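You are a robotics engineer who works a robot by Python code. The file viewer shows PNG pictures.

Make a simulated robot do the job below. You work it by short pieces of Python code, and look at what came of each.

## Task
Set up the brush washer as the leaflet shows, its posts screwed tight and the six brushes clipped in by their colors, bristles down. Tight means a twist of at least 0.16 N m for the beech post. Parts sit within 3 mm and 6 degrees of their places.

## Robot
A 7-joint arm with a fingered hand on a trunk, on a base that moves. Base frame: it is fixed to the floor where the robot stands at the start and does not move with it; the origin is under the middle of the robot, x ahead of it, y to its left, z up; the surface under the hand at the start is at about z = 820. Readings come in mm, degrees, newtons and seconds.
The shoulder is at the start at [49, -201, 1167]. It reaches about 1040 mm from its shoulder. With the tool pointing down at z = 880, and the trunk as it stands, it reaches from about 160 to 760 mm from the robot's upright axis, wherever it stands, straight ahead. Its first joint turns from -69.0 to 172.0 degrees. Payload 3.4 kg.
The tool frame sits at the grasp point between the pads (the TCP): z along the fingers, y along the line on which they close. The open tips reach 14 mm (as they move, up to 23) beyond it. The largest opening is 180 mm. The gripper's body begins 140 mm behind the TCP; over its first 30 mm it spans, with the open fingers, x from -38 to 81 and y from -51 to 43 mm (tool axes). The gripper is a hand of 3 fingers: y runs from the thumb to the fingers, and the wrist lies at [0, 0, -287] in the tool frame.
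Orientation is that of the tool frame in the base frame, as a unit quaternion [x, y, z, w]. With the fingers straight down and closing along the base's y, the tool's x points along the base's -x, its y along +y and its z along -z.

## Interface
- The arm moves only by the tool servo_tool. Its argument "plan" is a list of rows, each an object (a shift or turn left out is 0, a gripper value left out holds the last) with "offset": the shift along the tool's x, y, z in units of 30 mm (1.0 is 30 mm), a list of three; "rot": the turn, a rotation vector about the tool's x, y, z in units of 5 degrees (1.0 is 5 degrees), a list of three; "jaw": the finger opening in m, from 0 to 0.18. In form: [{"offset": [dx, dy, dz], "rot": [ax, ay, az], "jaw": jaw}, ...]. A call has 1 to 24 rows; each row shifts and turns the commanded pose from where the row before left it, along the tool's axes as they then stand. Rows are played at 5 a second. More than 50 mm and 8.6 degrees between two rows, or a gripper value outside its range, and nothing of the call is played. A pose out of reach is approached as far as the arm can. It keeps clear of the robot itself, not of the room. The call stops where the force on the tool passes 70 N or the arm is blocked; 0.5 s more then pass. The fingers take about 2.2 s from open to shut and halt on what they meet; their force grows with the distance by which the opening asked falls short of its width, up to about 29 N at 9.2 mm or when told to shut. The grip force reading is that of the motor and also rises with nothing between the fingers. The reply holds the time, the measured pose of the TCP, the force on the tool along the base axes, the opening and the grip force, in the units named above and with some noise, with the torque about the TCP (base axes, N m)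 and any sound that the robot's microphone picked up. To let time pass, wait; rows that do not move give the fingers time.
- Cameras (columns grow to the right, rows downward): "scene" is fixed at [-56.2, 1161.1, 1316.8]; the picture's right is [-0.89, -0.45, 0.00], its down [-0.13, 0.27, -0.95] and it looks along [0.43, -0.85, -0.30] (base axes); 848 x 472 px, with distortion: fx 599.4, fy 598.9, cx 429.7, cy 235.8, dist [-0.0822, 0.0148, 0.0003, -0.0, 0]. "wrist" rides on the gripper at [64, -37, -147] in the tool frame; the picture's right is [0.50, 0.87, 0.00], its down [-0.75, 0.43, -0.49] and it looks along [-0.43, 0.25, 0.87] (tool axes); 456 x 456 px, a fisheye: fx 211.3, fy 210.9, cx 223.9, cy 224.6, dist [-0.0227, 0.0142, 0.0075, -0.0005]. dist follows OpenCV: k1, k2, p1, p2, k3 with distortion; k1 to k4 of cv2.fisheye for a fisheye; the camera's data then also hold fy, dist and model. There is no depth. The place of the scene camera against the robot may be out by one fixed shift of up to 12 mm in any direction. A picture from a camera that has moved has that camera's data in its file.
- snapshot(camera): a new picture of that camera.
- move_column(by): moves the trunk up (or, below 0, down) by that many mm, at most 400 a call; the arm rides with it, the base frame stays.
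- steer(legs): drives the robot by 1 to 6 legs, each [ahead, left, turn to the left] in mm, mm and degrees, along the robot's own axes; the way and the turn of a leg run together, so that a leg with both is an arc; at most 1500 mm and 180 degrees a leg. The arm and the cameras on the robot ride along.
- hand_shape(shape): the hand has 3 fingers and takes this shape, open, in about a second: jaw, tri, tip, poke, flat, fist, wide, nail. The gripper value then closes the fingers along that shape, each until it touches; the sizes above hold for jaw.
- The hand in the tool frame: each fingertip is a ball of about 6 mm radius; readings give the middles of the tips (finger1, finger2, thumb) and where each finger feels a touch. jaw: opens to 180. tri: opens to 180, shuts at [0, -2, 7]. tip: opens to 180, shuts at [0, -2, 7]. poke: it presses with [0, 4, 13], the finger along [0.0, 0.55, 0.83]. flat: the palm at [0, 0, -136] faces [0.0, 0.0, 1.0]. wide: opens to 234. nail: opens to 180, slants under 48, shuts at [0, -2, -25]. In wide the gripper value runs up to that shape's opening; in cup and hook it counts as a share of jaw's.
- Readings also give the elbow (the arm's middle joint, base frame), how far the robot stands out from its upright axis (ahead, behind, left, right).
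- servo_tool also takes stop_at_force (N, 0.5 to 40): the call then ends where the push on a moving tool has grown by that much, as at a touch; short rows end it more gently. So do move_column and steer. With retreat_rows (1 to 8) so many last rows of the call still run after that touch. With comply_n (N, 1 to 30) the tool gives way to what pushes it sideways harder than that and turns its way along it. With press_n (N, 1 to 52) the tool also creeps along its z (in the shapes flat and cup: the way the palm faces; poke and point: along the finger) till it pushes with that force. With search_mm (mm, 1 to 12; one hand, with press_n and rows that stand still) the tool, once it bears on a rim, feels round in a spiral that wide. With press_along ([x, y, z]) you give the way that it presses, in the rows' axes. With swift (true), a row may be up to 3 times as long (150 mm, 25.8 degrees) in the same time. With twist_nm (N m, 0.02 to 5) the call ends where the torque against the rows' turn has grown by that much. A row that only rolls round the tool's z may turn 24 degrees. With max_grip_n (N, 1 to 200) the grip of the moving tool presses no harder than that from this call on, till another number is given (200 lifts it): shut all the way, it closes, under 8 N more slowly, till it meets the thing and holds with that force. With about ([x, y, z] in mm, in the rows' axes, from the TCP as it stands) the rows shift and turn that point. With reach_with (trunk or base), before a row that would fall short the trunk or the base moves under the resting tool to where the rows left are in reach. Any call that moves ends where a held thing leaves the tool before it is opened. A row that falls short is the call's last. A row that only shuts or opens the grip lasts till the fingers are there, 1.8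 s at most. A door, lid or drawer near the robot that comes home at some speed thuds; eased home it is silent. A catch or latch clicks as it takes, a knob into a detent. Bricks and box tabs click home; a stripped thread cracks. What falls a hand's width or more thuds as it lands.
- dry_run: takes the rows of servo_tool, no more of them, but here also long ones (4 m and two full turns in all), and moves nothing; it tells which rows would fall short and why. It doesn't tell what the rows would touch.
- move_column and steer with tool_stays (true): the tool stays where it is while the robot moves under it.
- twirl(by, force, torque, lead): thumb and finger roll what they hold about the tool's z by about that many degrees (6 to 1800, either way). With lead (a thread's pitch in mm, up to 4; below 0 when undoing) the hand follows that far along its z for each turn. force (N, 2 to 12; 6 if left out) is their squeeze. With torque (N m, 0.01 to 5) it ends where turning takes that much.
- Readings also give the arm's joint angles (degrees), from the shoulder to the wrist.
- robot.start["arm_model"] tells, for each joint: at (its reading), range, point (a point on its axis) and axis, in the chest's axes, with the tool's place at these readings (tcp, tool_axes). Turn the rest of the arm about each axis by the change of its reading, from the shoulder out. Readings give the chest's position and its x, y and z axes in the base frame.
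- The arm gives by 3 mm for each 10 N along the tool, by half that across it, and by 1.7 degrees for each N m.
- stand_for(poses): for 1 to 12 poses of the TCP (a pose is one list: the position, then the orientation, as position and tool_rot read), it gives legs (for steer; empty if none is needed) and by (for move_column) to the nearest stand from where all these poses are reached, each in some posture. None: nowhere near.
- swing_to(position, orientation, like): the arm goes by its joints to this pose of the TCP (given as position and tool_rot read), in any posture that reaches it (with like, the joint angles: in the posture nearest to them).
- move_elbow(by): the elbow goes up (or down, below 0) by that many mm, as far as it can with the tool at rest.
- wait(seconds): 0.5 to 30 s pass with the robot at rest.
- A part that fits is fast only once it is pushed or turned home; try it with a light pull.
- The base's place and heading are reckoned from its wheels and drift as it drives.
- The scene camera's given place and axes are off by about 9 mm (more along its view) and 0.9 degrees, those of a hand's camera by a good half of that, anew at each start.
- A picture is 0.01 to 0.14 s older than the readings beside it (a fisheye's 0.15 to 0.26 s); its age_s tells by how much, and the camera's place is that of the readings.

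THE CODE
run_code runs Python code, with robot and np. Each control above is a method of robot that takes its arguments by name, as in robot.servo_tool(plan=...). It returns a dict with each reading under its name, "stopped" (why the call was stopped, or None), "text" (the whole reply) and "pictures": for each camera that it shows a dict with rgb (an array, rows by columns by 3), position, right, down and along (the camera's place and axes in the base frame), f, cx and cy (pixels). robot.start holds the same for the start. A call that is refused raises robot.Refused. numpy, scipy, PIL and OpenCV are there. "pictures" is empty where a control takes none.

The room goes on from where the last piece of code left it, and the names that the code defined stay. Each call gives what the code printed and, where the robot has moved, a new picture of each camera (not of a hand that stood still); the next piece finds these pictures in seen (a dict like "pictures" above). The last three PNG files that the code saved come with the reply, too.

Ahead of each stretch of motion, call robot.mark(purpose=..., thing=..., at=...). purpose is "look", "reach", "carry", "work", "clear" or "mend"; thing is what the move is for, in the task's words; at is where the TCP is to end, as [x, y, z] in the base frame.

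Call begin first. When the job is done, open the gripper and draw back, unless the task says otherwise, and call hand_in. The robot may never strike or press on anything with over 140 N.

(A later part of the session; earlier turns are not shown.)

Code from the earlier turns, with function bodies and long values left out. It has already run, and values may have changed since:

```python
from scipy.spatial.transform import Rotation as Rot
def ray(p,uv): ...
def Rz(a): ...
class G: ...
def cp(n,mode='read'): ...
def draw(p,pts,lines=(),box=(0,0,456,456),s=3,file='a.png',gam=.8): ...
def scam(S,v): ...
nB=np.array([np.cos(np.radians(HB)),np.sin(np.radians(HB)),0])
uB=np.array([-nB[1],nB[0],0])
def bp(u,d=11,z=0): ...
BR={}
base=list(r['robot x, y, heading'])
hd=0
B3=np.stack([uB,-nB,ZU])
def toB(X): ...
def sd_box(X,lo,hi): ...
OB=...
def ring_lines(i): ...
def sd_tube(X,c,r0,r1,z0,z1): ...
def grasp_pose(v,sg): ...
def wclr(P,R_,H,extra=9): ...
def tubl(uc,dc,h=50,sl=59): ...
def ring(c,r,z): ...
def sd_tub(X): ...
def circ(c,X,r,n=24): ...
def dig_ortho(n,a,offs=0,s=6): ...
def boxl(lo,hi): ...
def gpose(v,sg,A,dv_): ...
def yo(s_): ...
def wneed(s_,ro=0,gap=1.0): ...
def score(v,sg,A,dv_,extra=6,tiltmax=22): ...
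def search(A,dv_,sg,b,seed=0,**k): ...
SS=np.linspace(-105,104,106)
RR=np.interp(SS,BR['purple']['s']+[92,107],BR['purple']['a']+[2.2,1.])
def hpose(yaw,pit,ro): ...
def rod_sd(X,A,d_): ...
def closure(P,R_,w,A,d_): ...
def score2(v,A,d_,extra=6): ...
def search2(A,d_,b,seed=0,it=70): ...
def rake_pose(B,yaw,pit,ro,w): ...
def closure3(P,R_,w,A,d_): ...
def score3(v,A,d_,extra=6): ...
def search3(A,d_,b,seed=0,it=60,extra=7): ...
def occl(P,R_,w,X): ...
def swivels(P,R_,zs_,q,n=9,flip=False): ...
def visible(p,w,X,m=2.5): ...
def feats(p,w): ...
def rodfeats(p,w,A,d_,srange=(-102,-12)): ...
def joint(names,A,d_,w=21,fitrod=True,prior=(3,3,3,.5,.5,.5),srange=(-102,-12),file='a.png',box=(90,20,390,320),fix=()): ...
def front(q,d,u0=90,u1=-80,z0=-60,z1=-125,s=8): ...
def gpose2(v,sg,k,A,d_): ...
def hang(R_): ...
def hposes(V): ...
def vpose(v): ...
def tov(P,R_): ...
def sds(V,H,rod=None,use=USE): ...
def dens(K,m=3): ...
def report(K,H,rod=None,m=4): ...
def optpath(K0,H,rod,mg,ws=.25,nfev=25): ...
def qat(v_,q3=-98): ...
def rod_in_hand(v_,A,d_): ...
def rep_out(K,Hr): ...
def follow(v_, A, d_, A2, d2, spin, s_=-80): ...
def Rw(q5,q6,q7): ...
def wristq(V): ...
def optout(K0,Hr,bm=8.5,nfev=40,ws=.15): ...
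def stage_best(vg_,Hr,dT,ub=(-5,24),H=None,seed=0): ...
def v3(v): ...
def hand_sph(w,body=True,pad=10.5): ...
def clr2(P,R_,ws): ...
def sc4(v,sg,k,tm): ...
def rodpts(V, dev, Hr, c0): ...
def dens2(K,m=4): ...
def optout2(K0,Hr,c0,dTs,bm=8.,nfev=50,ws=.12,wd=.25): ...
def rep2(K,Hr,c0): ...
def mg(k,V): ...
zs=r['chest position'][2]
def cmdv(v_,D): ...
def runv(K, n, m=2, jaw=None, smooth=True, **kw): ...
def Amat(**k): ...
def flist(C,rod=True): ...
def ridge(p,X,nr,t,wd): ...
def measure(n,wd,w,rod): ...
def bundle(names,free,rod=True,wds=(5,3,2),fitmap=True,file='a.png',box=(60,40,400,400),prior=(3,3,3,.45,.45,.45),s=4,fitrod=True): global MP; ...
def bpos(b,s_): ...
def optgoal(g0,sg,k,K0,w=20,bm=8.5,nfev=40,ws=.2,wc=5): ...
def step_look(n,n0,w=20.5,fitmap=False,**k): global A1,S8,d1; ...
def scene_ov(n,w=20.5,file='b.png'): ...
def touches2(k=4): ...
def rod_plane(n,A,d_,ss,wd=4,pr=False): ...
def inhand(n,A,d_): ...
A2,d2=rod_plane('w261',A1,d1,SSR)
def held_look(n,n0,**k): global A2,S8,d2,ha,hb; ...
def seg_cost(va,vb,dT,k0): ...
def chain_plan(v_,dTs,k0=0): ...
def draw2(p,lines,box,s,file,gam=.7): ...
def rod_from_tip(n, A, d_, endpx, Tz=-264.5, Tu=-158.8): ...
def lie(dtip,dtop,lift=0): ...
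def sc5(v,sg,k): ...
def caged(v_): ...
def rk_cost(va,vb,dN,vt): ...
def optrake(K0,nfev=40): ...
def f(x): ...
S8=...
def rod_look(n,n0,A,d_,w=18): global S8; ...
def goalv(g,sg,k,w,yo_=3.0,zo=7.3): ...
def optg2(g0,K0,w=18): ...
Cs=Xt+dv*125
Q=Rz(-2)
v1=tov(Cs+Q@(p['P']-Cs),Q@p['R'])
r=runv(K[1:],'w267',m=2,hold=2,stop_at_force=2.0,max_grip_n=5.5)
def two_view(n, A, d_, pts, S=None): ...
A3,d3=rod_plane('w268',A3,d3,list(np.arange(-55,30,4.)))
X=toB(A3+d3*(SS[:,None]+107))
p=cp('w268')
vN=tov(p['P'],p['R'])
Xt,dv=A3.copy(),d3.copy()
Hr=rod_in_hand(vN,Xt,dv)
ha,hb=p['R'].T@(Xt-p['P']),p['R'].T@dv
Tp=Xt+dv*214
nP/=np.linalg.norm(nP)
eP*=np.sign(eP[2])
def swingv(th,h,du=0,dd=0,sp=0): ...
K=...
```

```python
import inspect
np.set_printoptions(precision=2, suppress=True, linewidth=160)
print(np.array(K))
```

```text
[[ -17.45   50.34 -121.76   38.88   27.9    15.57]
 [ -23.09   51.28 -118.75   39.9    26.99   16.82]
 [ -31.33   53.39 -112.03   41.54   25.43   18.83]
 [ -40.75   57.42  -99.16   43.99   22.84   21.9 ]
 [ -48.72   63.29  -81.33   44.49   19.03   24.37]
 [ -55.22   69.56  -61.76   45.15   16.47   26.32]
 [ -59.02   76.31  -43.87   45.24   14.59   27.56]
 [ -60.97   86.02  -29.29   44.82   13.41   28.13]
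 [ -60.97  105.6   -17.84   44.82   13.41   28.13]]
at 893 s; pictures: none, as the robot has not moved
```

```python
p=cp('w268')
Hr=rod_in_hand(tov(p['P'],p['R']),A2,d2)
rep_out(np.array(K),Hr)
print(G.jaw,ha,hb)
from PIL import Image
s=robot.snapshot(camera='scene');Image.fromarray(s['pictures']['scene']['rgb']).save('s.png')
draw(p,[],[np.linspace(A2,A2+d2*214,20)],box=(110,90,330,330),s=4,file='a.png',gam=.65)
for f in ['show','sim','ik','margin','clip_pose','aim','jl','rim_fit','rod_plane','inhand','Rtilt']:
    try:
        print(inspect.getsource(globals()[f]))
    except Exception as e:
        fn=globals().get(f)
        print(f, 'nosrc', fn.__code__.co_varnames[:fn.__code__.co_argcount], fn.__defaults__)
```

```text
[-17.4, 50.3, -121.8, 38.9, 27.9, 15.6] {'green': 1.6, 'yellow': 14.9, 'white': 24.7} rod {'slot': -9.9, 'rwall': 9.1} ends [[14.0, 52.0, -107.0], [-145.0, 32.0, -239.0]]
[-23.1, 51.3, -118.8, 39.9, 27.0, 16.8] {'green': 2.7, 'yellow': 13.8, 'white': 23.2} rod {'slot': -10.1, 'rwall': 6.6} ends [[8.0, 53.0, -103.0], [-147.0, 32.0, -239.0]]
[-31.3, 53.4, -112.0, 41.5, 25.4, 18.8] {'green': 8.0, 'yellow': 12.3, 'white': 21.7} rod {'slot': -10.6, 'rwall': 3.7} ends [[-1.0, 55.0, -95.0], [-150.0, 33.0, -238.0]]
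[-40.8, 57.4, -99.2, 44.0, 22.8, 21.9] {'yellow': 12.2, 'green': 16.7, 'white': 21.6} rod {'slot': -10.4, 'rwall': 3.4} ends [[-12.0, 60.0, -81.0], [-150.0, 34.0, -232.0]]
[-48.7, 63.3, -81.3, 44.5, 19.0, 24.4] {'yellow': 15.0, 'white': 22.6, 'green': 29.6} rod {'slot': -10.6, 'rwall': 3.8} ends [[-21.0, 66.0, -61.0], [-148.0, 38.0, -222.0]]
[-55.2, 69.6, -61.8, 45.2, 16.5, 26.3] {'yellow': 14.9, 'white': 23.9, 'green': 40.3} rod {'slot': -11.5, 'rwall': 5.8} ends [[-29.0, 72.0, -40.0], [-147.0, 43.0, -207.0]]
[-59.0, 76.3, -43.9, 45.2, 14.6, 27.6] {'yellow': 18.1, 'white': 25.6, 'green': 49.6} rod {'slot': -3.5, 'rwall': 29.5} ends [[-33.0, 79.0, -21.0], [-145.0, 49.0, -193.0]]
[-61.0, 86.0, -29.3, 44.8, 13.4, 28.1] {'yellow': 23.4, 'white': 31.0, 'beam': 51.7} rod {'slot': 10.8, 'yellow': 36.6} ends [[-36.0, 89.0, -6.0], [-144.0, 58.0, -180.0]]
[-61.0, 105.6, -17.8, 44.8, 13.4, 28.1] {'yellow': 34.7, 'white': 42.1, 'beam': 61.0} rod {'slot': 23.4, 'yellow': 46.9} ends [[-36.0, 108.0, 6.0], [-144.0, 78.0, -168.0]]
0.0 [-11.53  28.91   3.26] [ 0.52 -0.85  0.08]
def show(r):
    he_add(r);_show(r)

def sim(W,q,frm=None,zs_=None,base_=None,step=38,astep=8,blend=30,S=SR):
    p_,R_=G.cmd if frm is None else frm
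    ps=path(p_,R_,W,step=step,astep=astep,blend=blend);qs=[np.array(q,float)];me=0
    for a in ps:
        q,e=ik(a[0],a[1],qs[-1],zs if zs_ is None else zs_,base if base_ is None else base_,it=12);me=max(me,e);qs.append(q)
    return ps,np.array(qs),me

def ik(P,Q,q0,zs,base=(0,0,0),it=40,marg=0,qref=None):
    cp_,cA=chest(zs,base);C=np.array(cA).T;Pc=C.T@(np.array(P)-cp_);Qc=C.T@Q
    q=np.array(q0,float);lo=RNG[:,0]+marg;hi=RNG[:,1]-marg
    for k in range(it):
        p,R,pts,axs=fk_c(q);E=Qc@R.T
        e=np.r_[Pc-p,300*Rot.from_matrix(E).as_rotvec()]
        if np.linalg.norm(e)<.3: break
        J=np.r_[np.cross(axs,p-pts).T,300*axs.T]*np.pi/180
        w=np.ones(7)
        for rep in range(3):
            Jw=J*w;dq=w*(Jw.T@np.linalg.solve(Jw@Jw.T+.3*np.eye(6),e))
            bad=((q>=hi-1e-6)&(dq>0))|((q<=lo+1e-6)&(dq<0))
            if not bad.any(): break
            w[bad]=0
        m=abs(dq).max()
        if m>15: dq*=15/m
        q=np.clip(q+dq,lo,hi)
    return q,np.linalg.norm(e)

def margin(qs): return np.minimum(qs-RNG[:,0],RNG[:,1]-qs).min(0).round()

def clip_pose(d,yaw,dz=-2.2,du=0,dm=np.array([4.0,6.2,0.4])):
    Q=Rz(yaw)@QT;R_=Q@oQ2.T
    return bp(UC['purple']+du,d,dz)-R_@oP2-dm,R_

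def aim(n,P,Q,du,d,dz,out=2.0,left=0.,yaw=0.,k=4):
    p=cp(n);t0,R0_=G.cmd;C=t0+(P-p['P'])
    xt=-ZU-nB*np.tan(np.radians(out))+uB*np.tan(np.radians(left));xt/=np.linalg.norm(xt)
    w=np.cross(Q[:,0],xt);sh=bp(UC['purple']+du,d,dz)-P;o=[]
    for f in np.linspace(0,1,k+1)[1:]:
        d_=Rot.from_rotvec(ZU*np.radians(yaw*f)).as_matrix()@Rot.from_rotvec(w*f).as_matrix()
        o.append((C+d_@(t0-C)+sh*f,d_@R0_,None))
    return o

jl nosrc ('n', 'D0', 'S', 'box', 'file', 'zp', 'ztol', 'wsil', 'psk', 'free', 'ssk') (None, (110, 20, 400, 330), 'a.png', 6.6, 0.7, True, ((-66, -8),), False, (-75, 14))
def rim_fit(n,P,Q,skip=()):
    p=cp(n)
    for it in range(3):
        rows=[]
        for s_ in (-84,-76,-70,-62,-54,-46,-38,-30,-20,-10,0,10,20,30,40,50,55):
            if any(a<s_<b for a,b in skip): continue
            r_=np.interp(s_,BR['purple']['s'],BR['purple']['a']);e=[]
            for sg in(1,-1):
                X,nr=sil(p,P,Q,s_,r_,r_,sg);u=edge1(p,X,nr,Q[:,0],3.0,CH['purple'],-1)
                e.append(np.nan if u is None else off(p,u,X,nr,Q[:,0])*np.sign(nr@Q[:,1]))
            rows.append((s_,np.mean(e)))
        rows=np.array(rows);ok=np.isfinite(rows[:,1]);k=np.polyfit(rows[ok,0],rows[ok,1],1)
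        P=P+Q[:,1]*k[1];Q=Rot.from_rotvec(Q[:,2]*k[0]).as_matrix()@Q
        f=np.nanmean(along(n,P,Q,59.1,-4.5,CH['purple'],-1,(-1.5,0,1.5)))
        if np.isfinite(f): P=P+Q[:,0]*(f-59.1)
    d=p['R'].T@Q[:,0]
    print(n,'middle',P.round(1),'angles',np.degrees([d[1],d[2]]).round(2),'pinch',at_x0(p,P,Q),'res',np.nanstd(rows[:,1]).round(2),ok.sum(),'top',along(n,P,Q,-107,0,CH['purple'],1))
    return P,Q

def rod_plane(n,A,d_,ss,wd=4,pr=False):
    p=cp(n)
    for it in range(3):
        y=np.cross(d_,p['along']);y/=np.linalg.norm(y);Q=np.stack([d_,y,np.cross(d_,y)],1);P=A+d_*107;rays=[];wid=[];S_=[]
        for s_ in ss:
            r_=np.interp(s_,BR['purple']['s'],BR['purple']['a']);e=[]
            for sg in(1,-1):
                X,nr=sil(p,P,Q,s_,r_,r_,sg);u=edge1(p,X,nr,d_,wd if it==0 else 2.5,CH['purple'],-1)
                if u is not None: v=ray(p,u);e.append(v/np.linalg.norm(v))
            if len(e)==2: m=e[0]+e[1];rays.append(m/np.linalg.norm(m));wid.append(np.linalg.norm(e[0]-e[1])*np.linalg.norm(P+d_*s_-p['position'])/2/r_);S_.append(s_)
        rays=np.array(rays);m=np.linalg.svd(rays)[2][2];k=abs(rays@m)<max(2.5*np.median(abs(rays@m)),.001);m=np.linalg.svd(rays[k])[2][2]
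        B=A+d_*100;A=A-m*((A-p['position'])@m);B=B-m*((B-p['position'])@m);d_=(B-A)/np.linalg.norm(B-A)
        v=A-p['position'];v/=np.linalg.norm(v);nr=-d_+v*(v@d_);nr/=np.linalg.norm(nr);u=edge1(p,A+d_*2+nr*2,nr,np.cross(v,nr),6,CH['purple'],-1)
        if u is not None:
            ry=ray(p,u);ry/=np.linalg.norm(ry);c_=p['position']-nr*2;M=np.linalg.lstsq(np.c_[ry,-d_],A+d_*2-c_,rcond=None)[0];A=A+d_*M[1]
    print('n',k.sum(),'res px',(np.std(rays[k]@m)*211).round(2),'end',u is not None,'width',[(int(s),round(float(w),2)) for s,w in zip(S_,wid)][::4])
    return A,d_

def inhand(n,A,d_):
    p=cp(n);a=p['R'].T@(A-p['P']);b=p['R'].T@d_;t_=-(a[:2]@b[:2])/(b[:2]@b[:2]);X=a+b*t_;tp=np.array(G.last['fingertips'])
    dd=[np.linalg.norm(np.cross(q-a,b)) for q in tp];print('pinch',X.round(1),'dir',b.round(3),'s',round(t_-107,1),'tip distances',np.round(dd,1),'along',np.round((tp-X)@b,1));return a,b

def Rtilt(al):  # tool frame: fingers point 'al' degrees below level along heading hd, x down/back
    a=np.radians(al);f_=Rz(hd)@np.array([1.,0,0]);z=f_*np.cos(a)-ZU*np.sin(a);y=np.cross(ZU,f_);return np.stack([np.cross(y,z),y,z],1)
at 893 s; pictures: s.png, a.png
```

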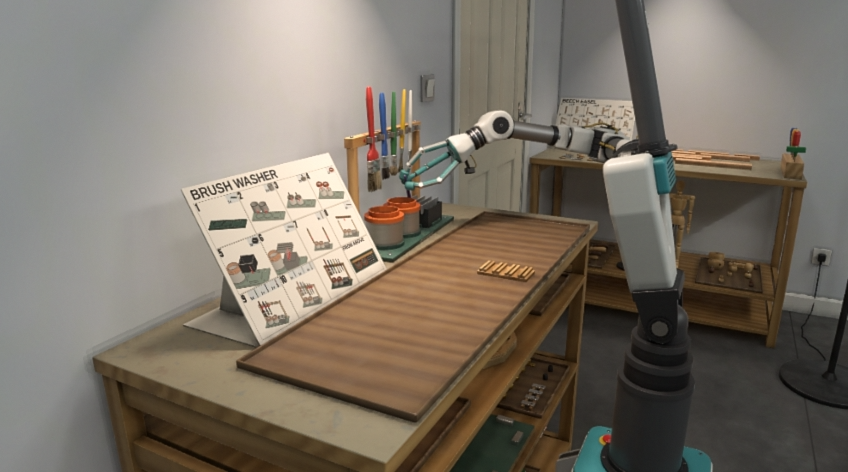

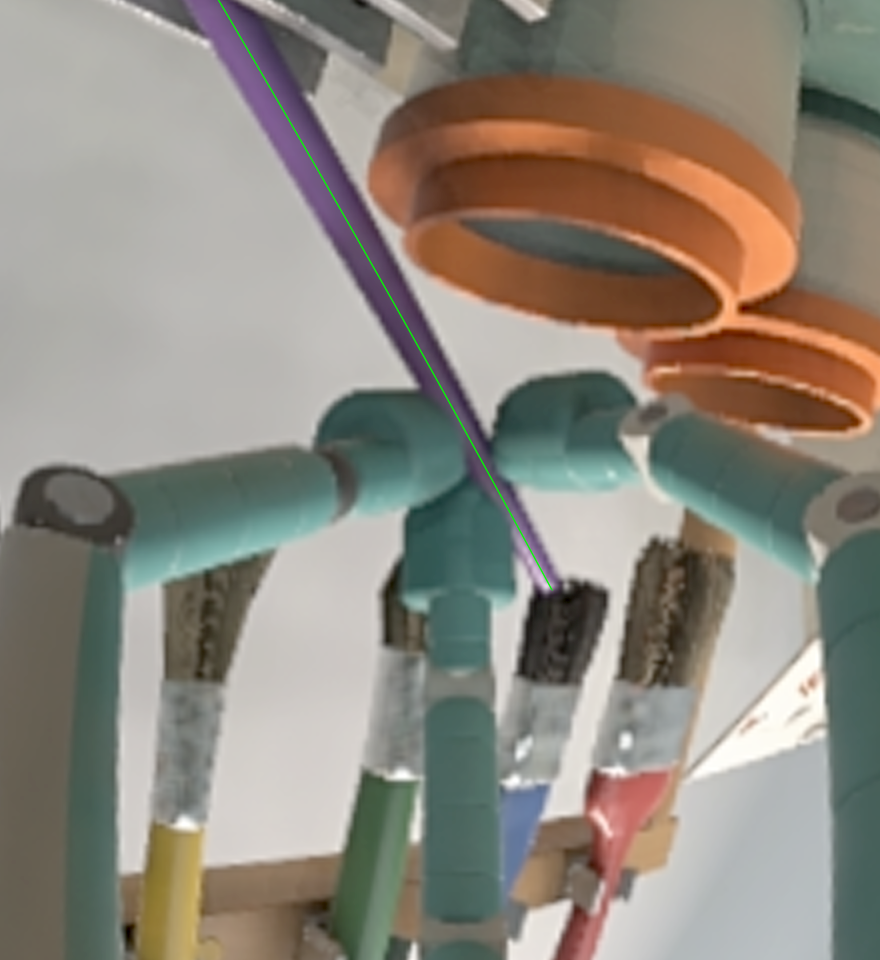

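```python
p=cp('w268')
A3=p['P']+p['R']@ha;d3=p['R']@hb
print(toB(A2),toB(A2+214*d2));print(toB(A3),toB(A3+214*d3))
Hr=rod_in_hand(tov(p['P'],p['R']),A3,d3)
rep_out(np.array(K),Hr)
draw(p,[],[np.linspace(A3,A3+d3*214,20)],box=(110,20,330,260),s=4,file='a.png',gam=.65)
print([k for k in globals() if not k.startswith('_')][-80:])
```

```text
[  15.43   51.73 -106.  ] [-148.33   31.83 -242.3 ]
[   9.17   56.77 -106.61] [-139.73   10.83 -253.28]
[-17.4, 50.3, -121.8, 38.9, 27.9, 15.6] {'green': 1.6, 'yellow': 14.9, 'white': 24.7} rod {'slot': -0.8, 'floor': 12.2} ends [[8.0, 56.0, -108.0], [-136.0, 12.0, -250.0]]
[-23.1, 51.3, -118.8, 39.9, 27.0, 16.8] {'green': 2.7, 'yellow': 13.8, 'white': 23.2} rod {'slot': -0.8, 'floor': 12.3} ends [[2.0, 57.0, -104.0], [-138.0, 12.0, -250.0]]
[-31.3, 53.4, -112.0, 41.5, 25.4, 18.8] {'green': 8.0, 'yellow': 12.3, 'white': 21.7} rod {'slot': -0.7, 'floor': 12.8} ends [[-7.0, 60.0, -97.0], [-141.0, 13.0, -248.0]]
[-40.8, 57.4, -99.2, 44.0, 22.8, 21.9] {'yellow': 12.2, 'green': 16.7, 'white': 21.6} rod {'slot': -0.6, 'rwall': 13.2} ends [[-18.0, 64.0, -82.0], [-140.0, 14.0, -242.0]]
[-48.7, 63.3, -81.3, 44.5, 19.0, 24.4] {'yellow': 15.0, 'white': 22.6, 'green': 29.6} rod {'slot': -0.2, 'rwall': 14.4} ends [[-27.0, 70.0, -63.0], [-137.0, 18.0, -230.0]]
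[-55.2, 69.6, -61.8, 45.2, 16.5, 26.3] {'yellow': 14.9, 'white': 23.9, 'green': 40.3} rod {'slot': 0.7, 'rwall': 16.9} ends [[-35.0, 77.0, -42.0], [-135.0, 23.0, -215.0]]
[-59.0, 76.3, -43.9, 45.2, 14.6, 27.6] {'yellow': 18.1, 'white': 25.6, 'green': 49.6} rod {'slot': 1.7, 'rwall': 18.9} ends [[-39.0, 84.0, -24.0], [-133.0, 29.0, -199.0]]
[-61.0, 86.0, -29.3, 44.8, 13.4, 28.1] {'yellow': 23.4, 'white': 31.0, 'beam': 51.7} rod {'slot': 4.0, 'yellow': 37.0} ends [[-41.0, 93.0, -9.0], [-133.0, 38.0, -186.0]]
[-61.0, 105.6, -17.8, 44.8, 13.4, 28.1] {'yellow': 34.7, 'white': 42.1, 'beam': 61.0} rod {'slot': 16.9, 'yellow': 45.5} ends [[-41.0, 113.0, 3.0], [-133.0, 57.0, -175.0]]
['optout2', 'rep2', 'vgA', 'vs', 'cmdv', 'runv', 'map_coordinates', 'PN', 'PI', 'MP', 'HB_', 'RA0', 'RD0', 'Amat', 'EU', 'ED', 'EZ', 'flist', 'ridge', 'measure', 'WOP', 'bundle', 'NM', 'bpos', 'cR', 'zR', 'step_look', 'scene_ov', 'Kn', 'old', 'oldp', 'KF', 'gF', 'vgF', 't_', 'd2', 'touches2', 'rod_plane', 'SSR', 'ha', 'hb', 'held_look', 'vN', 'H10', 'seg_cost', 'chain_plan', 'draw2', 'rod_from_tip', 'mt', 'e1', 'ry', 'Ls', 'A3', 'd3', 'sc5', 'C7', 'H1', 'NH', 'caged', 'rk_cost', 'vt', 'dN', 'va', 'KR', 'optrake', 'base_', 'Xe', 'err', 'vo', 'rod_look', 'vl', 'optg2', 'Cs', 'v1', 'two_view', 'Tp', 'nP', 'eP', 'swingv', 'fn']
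at 893 s; pictures: a.png
```

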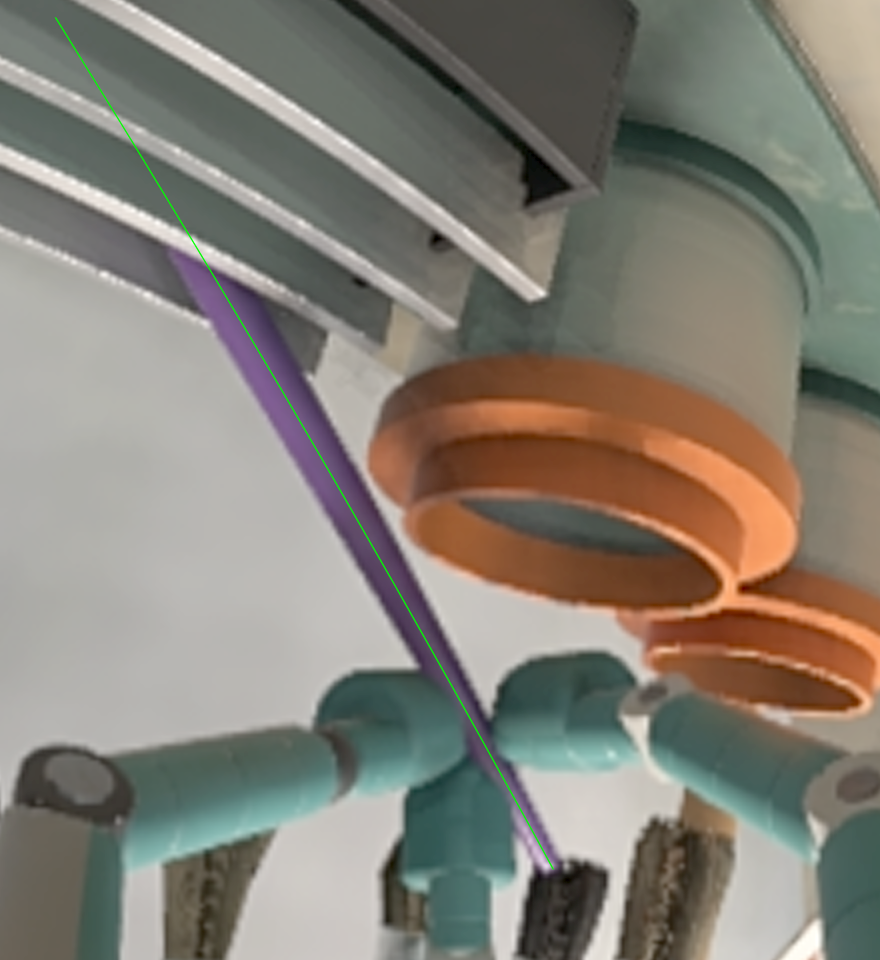

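```python
A2,d2=A3,d3
K=np.array(K)
robot.mark(purpose='mend',thing='purple brush',at=bp(*K[-1,:3]).round().tolist())
r=runv(K[1:5],'w268',m=2,hold=2,stop_at_force=2)
held_look('w269','w268',box=(110,20,330,300))
```

```text
t 895.5 p [ 702.1 -277.4 1019.5] z [ 0.63  0.71 -0.33] y [-0.58  0.71  0.4 ] F [-0.6, 0.1, -0.3] T [0.03, -0.03, -0.02] open 2.7 gf 4.4 stop None
   q [88.0, 76.1, -68.3, 107.2, -58.0, 31.8, 78.9] tips [[9.5, 6.2, 8.1], [-4.9, 1.9, 5.9], [-0.2, -6.7, 6.8]] {'mean force': [0.01, 0.15, 0.06], 'touch': [[6.7, 3.8, 8.5], [-2.1, 1.5, 7.3], [1.6, -3.5, 6.7]]}
   err [1.4 2.4 1.6] [-0.06 -0.    0.09]
w269 [ 701.9 -277.1 1019.1]
w269 [ 6.82  7.37 -1.84 -0.13 -0.62  0.63] mad 0.25 cRbore:26/-0.0 cRout:10/-0.1 cRflt:10/0.5 cRflb:9/0.2 cRrim:6/-0.2 cRside:4/0.7 cLbore:19/0.2 cLout:10/-0.7 cLflt:8/-0.0 cLflb:7/-0.0 cLside:4/0.2 slat:20/-0.2 post:18/-0.1 beam:9/-0.7 yellow:16/0.1 mop:1/1.5 yellowfer:3/-1.0
rod [  17.4   -2.2 -151.7] [-0.82  0.21 -0.53] tip [-158.8   42.6 -264.5]
hand [-46.8  63.3 -81.5  44.6  18.9  24.4]
n 22 res px 0.29 end True width [(-102, 1.15), (-90, 0.63), (-78, 0.74), (-66, 0.66), (-54, 0.99), (-42, 1.0), (-30, 0.97), (-18, 0.98)]
pinch [4.9 2.9 5.9] dir [ 0.51 -0.85  0.08] s -77.4 tip distances [6.1 8.9 9.3] along [-0.3 -4.1  5.7]
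rod [-24.5  71.2 -62.8] [-0.54 -0.26 -0.8 ] tip [-139.3   14.8 -234.3] {'collarR': 72.2, 'tub': 98.3, 'white': 26.1, 'yellow': 16.2, 'green': 36.7, 'blue': 77.7, 'slim': 79.1}
at 895 s; pictures: scene, wrist, a.png
```

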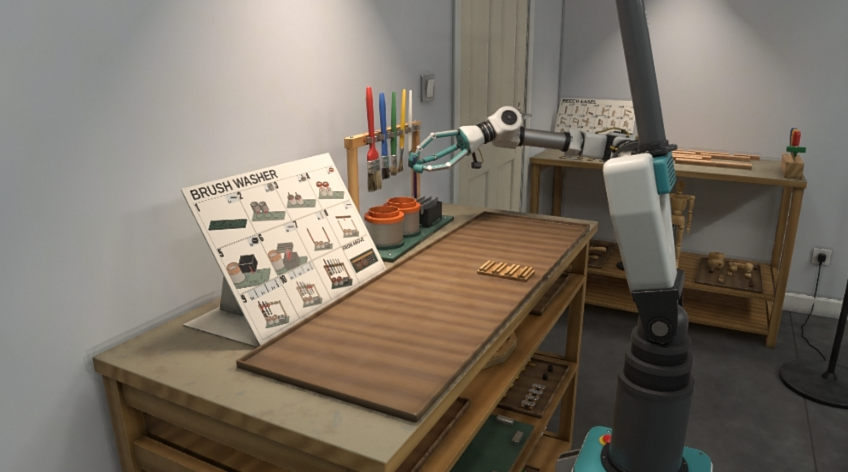

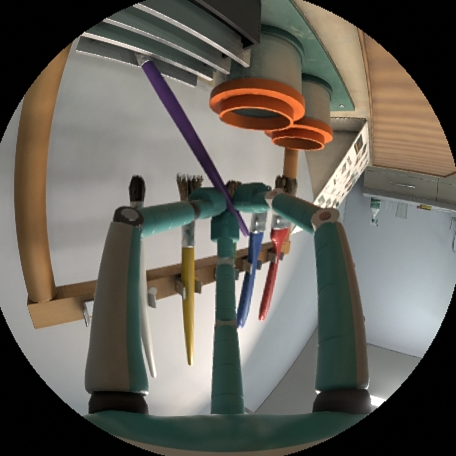

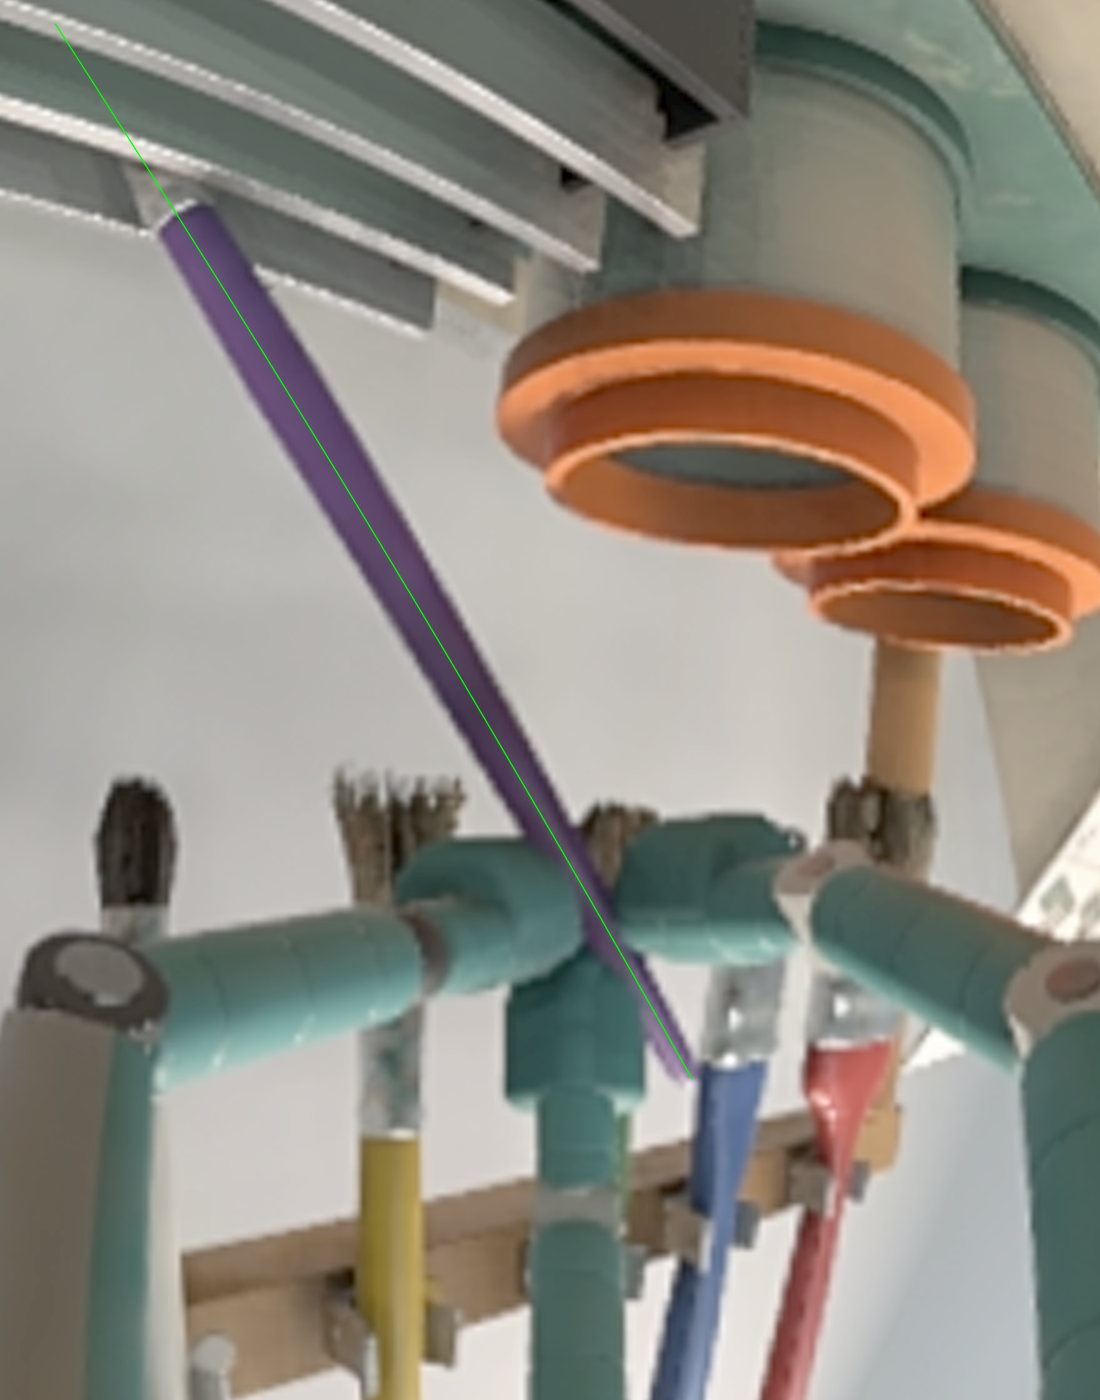

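```python
r=runv(K[5:],'w269',m=2,hold=2,stop_at_force=2)
held_look('w270','w269',box=(90,0,330,300))
```

```text
t 899.3 p [ 659.8 -295.3 1081. ] z [ 0.65  0.73 -0.24] y [-0.58  0.67  0.47] F [-0.2, 0.0, -0.4] T [0.01, 0.0, -0.01] open 2.6 gf 3.7 stop None
   q [86.4, 83.5, -62.9, 113.2, -48.8, 30.3, 78.5] tips [[9.5, 6.2, 8.1], [-4.9, 1.9, 5.9], [-0.2, -6.7, 6.8]] {'mean force': [-0.23, 0.39, -0.35], 'touch': [[6.6, 4.0, 8.0], [-2.7, 0.6, 6.9], [1.2, -3.0, 6.7]]}
   err [ 0.3  1.7 -0.6] [0.06 0.05 0.02]
w270 [ 658.4 -294.7 1081.6]
w270 [ 6.84  7.27  0.08 -0.17 -0.3   0.34] mad 0.28 cRbore:36/-0.1 cRout:10/-0.0 cRflt:10/0.2 cRflb:10/0.2 cRrim:5/-0.0 cRside:4/0.8 cLbore:25/-0.0 cLout:11/-0.4 cLflt:11/-0.0 cLflb:6/0.3 cLrim:1/-0.1 cLside:4/0.0 slat:14/-0.4 post:18/-0.1 beam:3/-0.4 yellow:15/0.2 green:5/-0.3 mop:2/-0.1 yellowfer:3/-0.8 greenfer:2/-0.1
rod [  17.4   -2.2 -151.7] [-0.82  0.21 -0.53] tip [-158.8   42.6 -264.5]
hand [-61.6 107.3 -17.6  44.6  13.6  28.4]
n 23 res px 0.39 end True width [(-99, 1.24), (-81, 0.82), (-69, 0.7), (-57, 0.96), (-45, 1.02), (-33, 0.99), (-21, 1.0)]
pinch [4.9 3.2 5.9] dir [ 0.55 -0.83  0.09] s -77.8 tip distances [5.9 8.9 9.7] along [ 0.2 -4.3  5.6]
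rod [-42.  114.5   3.8] [-0.42 -0.24 -0.87] tip [-132.6   62.  -182.8] {'collarR': 146.1, 'tub': 165.9, 'white': 58.6, 'yellow': 50.8, 'green': 79.6, 'blue': 112.1, 'slim': 152.7}
at 899 s; pictures: scene, wrist, a.png
```

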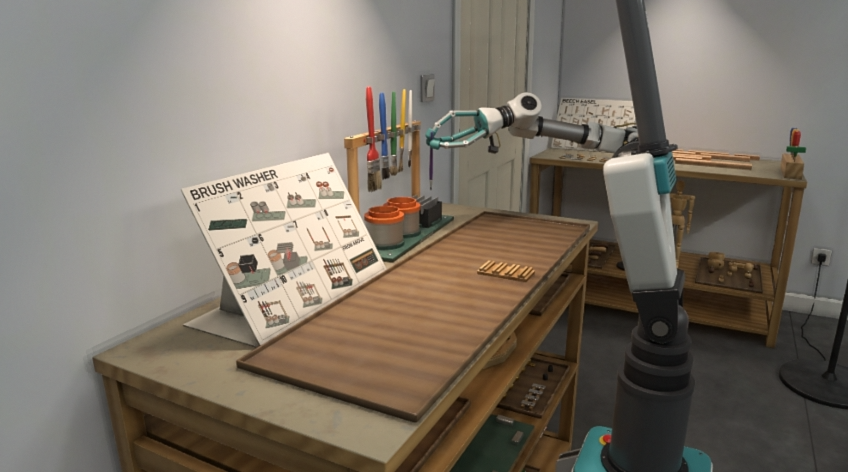

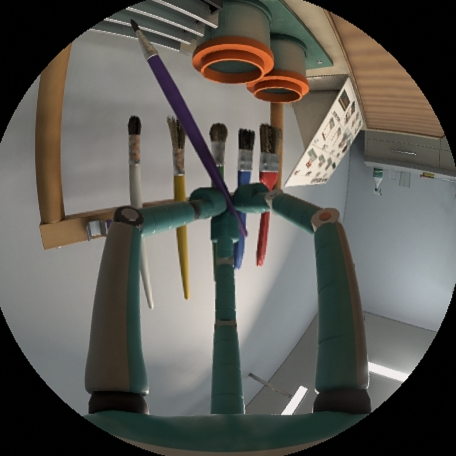

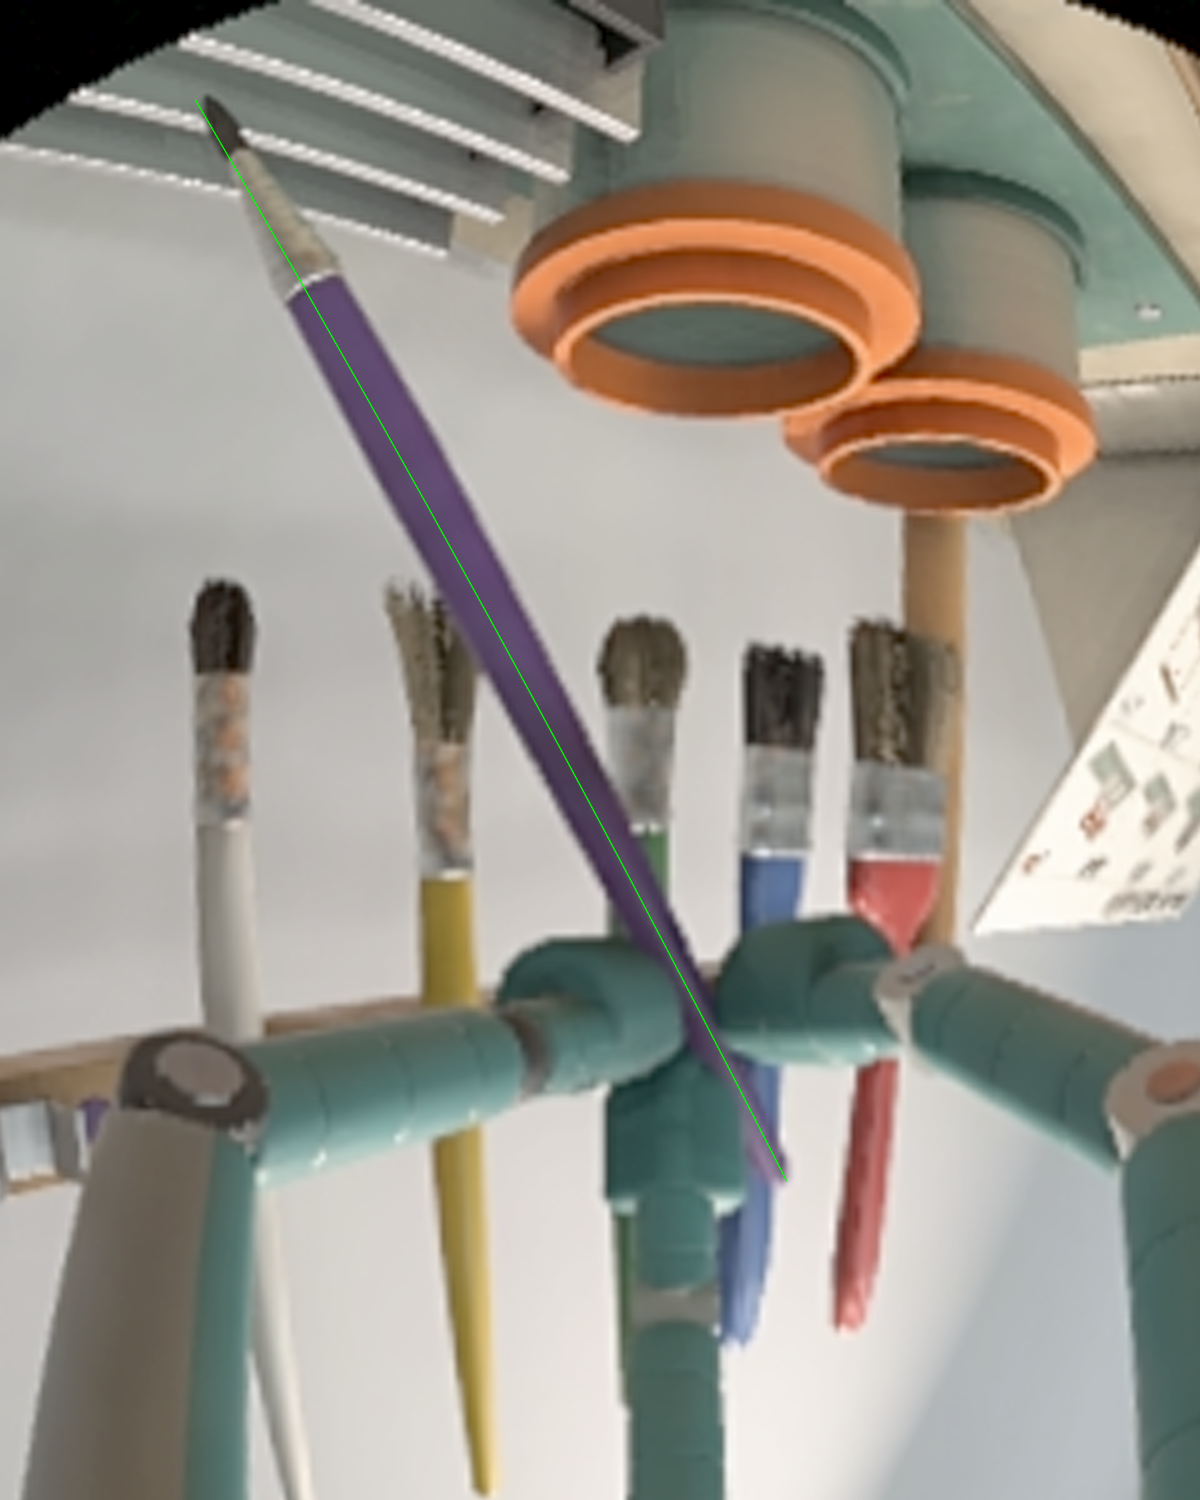

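```python
for n,p_ in G.pics.items():
    try:
        k=int(n[1:])
    except: continue
    if k>=195:
        P_=p_.get('tp',p_.get('P'));R_=p_.get('tR',p_.get('R'))
        print(n,np.round(P_,1),np.round(R_[:,2],2),np.round(R_[:,0],2),'D',np.round(G.D.get(n,np.zeros(6)),1))
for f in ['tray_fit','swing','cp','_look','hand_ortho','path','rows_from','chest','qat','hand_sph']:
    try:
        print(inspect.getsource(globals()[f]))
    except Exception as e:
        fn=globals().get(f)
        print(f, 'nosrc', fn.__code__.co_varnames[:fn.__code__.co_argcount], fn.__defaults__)
print(BR['purple']); print(zs,base,hd)
```

```text
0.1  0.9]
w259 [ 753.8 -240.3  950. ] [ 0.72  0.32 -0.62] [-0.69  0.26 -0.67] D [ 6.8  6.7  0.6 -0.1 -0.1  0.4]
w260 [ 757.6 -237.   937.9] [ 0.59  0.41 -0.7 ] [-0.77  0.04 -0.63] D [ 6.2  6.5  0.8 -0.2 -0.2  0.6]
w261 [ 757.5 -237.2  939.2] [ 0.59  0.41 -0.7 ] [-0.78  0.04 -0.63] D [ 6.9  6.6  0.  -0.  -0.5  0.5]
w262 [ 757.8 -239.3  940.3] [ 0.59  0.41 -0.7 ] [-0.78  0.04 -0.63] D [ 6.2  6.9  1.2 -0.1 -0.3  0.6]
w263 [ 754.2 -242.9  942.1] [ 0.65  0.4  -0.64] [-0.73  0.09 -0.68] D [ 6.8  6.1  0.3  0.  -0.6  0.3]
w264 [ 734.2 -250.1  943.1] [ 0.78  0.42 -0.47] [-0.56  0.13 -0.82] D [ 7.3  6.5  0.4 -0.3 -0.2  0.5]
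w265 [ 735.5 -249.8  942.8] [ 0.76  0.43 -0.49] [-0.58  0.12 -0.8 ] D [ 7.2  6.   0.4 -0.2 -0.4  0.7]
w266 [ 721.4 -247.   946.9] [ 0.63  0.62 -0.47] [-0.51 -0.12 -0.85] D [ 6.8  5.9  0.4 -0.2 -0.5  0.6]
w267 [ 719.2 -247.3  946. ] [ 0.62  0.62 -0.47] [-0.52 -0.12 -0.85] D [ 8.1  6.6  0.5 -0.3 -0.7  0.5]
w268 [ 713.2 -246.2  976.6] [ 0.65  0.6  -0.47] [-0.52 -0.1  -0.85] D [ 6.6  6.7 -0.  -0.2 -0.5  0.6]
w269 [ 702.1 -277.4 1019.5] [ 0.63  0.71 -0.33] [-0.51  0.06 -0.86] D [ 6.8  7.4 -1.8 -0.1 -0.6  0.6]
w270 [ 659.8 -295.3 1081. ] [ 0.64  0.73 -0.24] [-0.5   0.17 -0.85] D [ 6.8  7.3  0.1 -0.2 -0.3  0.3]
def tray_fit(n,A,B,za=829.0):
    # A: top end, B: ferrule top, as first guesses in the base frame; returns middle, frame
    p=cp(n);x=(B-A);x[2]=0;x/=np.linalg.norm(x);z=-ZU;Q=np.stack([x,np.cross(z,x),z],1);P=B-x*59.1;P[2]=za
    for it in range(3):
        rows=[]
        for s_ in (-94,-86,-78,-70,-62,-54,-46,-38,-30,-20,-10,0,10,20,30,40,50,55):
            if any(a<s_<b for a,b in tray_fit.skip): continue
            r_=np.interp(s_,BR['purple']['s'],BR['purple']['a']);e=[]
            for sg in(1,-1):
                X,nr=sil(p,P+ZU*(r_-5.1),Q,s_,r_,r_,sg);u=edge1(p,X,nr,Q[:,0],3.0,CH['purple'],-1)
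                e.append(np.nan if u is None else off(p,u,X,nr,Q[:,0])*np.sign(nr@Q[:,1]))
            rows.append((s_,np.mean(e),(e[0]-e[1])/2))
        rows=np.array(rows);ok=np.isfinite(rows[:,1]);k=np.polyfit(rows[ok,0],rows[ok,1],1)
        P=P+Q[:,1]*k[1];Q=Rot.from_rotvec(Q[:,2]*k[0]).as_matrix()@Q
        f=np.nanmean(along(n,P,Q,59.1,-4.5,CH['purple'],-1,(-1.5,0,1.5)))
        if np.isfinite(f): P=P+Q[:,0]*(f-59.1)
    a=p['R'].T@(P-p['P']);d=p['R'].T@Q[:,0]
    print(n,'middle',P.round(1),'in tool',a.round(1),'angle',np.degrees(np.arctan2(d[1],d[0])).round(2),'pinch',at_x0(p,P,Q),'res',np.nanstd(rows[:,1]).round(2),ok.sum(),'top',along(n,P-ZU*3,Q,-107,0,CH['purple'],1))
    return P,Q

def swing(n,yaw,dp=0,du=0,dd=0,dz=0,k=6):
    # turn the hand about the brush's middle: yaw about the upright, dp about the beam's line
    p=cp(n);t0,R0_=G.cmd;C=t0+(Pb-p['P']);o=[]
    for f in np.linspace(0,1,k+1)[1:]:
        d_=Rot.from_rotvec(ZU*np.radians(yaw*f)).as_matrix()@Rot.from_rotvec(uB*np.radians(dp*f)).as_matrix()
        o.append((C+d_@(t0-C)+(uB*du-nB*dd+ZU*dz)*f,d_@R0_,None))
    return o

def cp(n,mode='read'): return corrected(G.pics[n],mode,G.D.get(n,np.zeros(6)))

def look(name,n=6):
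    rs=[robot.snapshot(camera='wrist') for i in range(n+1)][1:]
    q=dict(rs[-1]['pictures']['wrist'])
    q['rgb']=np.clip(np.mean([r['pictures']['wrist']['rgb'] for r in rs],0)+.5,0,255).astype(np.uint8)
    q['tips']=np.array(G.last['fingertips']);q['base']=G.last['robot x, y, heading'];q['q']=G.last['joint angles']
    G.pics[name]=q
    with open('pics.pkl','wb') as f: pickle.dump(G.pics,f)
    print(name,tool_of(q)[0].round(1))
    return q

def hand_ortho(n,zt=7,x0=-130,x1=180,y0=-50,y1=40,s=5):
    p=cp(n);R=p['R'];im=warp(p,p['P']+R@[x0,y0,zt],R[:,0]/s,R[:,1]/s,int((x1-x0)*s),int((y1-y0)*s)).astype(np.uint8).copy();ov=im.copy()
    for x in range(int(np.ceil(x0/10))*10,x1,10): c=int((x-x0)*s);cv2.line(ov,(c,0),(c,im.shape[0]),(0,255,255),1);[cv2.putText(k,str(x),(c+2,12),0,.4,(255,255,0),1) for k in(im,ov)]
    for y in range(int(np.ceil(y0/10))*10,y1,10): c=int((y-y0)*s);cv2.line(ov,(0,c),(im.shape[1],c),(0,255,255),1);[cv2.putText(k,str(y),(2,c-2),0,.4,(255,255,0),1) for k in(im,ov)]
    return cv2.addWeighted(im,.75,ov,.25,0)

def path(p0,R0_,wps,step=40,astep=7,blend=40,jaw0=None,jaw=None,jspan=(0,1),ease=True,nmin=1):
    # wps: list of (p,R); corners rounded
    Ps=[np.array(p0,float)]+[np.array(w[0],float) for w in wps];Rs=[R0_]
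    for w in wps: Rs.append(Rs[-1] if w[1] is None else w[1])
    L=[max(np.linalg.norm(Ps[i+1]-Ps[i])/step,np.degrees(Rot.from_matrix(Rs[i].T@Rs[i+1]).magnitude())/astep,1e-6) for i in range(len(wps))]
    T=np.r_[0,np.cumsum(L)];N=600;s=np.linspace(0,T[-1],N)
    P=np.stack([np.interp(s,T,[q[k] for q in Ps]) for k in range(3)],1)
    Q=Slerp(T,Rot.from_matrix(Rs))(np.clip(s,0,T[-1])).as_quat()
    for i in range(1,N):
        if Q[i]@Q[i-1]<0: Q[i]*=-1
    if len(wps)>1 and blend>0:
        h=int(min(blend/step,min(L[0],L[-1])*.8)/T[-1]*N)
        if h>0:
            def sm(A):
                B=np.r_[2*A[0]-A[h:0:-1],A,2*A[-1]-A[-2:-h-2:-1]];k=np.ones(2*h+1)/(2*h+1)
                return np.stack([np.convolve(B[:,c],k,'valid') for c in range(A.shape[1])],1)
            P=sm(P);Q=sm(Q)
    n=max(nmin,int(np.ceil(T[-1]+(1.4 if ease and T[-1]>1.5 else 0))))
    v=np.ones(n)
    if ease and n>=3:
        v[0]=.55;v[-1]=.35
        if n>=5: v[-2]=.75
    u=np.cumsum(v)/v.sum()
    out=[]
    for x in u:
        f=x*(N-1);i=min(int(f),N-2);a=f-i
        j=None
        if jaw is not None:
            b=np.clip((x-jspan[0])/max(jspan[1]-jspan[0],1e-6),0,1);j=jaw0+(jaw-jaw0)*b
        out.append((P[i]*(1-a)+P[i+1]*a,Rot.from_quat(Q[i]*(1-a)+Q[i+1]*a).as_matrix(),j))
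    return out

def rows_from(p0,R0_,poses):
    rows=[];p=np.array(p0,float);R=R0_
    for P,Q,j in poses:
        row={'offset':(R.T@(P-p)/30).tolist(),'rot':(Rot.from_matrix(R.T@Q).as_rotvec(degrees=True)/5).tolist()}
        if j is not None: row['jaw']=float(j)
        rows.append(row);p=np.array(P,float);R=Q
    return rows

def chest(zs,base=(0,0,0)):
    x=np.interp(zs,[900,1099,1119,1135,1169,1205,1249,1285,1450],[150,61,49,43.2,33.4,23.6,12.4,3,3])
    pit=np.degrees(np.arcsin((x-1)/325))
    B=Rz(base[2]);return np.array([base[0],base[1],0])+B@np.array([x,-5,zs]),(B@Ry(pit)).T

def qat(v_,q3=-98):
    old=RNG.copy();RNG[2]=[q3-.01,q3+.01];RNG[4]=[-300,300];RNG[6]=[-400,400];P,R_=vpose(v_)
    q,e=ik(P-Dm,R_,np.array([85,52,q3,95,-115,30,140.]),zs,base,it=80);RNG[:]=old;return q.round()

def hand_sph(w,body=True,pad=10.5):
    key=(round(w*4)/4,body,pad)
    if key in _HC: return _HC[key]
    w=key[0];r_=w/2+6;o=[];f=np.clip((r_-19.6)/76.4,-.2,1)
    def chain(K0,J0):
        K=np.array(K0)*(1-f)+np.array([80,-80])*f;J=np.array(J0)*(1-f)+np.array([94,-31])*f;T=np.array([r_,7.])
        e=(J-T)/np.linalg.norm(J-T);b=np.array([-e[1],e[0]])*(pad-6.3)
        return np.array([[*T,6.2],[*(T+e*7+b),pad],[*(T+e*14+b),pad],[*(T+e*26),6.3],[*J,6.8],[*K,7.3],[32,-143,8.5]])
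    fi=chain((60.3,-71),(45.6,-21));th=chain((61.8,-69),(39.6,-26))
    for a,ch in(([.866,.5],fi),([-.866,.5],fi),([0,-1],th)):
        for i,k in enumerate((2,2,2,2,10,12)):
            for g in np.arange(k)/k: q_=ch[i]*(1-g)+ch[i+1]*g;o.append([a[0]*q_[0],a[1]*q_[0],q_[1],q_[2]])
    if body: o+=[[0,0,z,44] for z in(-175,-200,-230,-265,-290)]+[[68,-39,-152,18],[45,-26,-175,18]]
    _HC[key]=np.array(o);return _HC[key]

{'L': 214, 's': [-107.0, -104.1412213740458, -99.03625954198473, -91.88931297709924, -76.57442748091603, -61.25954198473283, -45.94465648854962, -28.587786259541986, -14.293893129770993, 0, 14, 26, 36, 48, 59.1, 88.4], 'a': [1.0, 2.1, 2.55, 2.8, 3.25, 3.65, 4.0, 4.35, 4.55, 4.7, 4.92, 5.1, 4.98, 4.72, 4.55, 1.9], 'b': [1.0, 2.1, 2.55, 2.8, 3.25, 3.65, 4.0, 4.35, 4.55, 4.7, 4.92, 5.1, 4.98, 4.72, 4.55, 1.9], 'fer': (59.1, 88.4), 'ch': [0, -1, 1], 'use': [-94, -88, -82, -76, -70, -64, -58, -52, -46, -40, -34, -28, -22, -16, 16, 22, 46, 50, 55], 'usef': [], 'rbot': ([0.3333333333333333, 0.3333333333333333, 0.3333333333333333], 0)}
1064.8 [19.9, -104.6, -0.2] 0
at 899 s; pictures: none, as the robot has not moved
```

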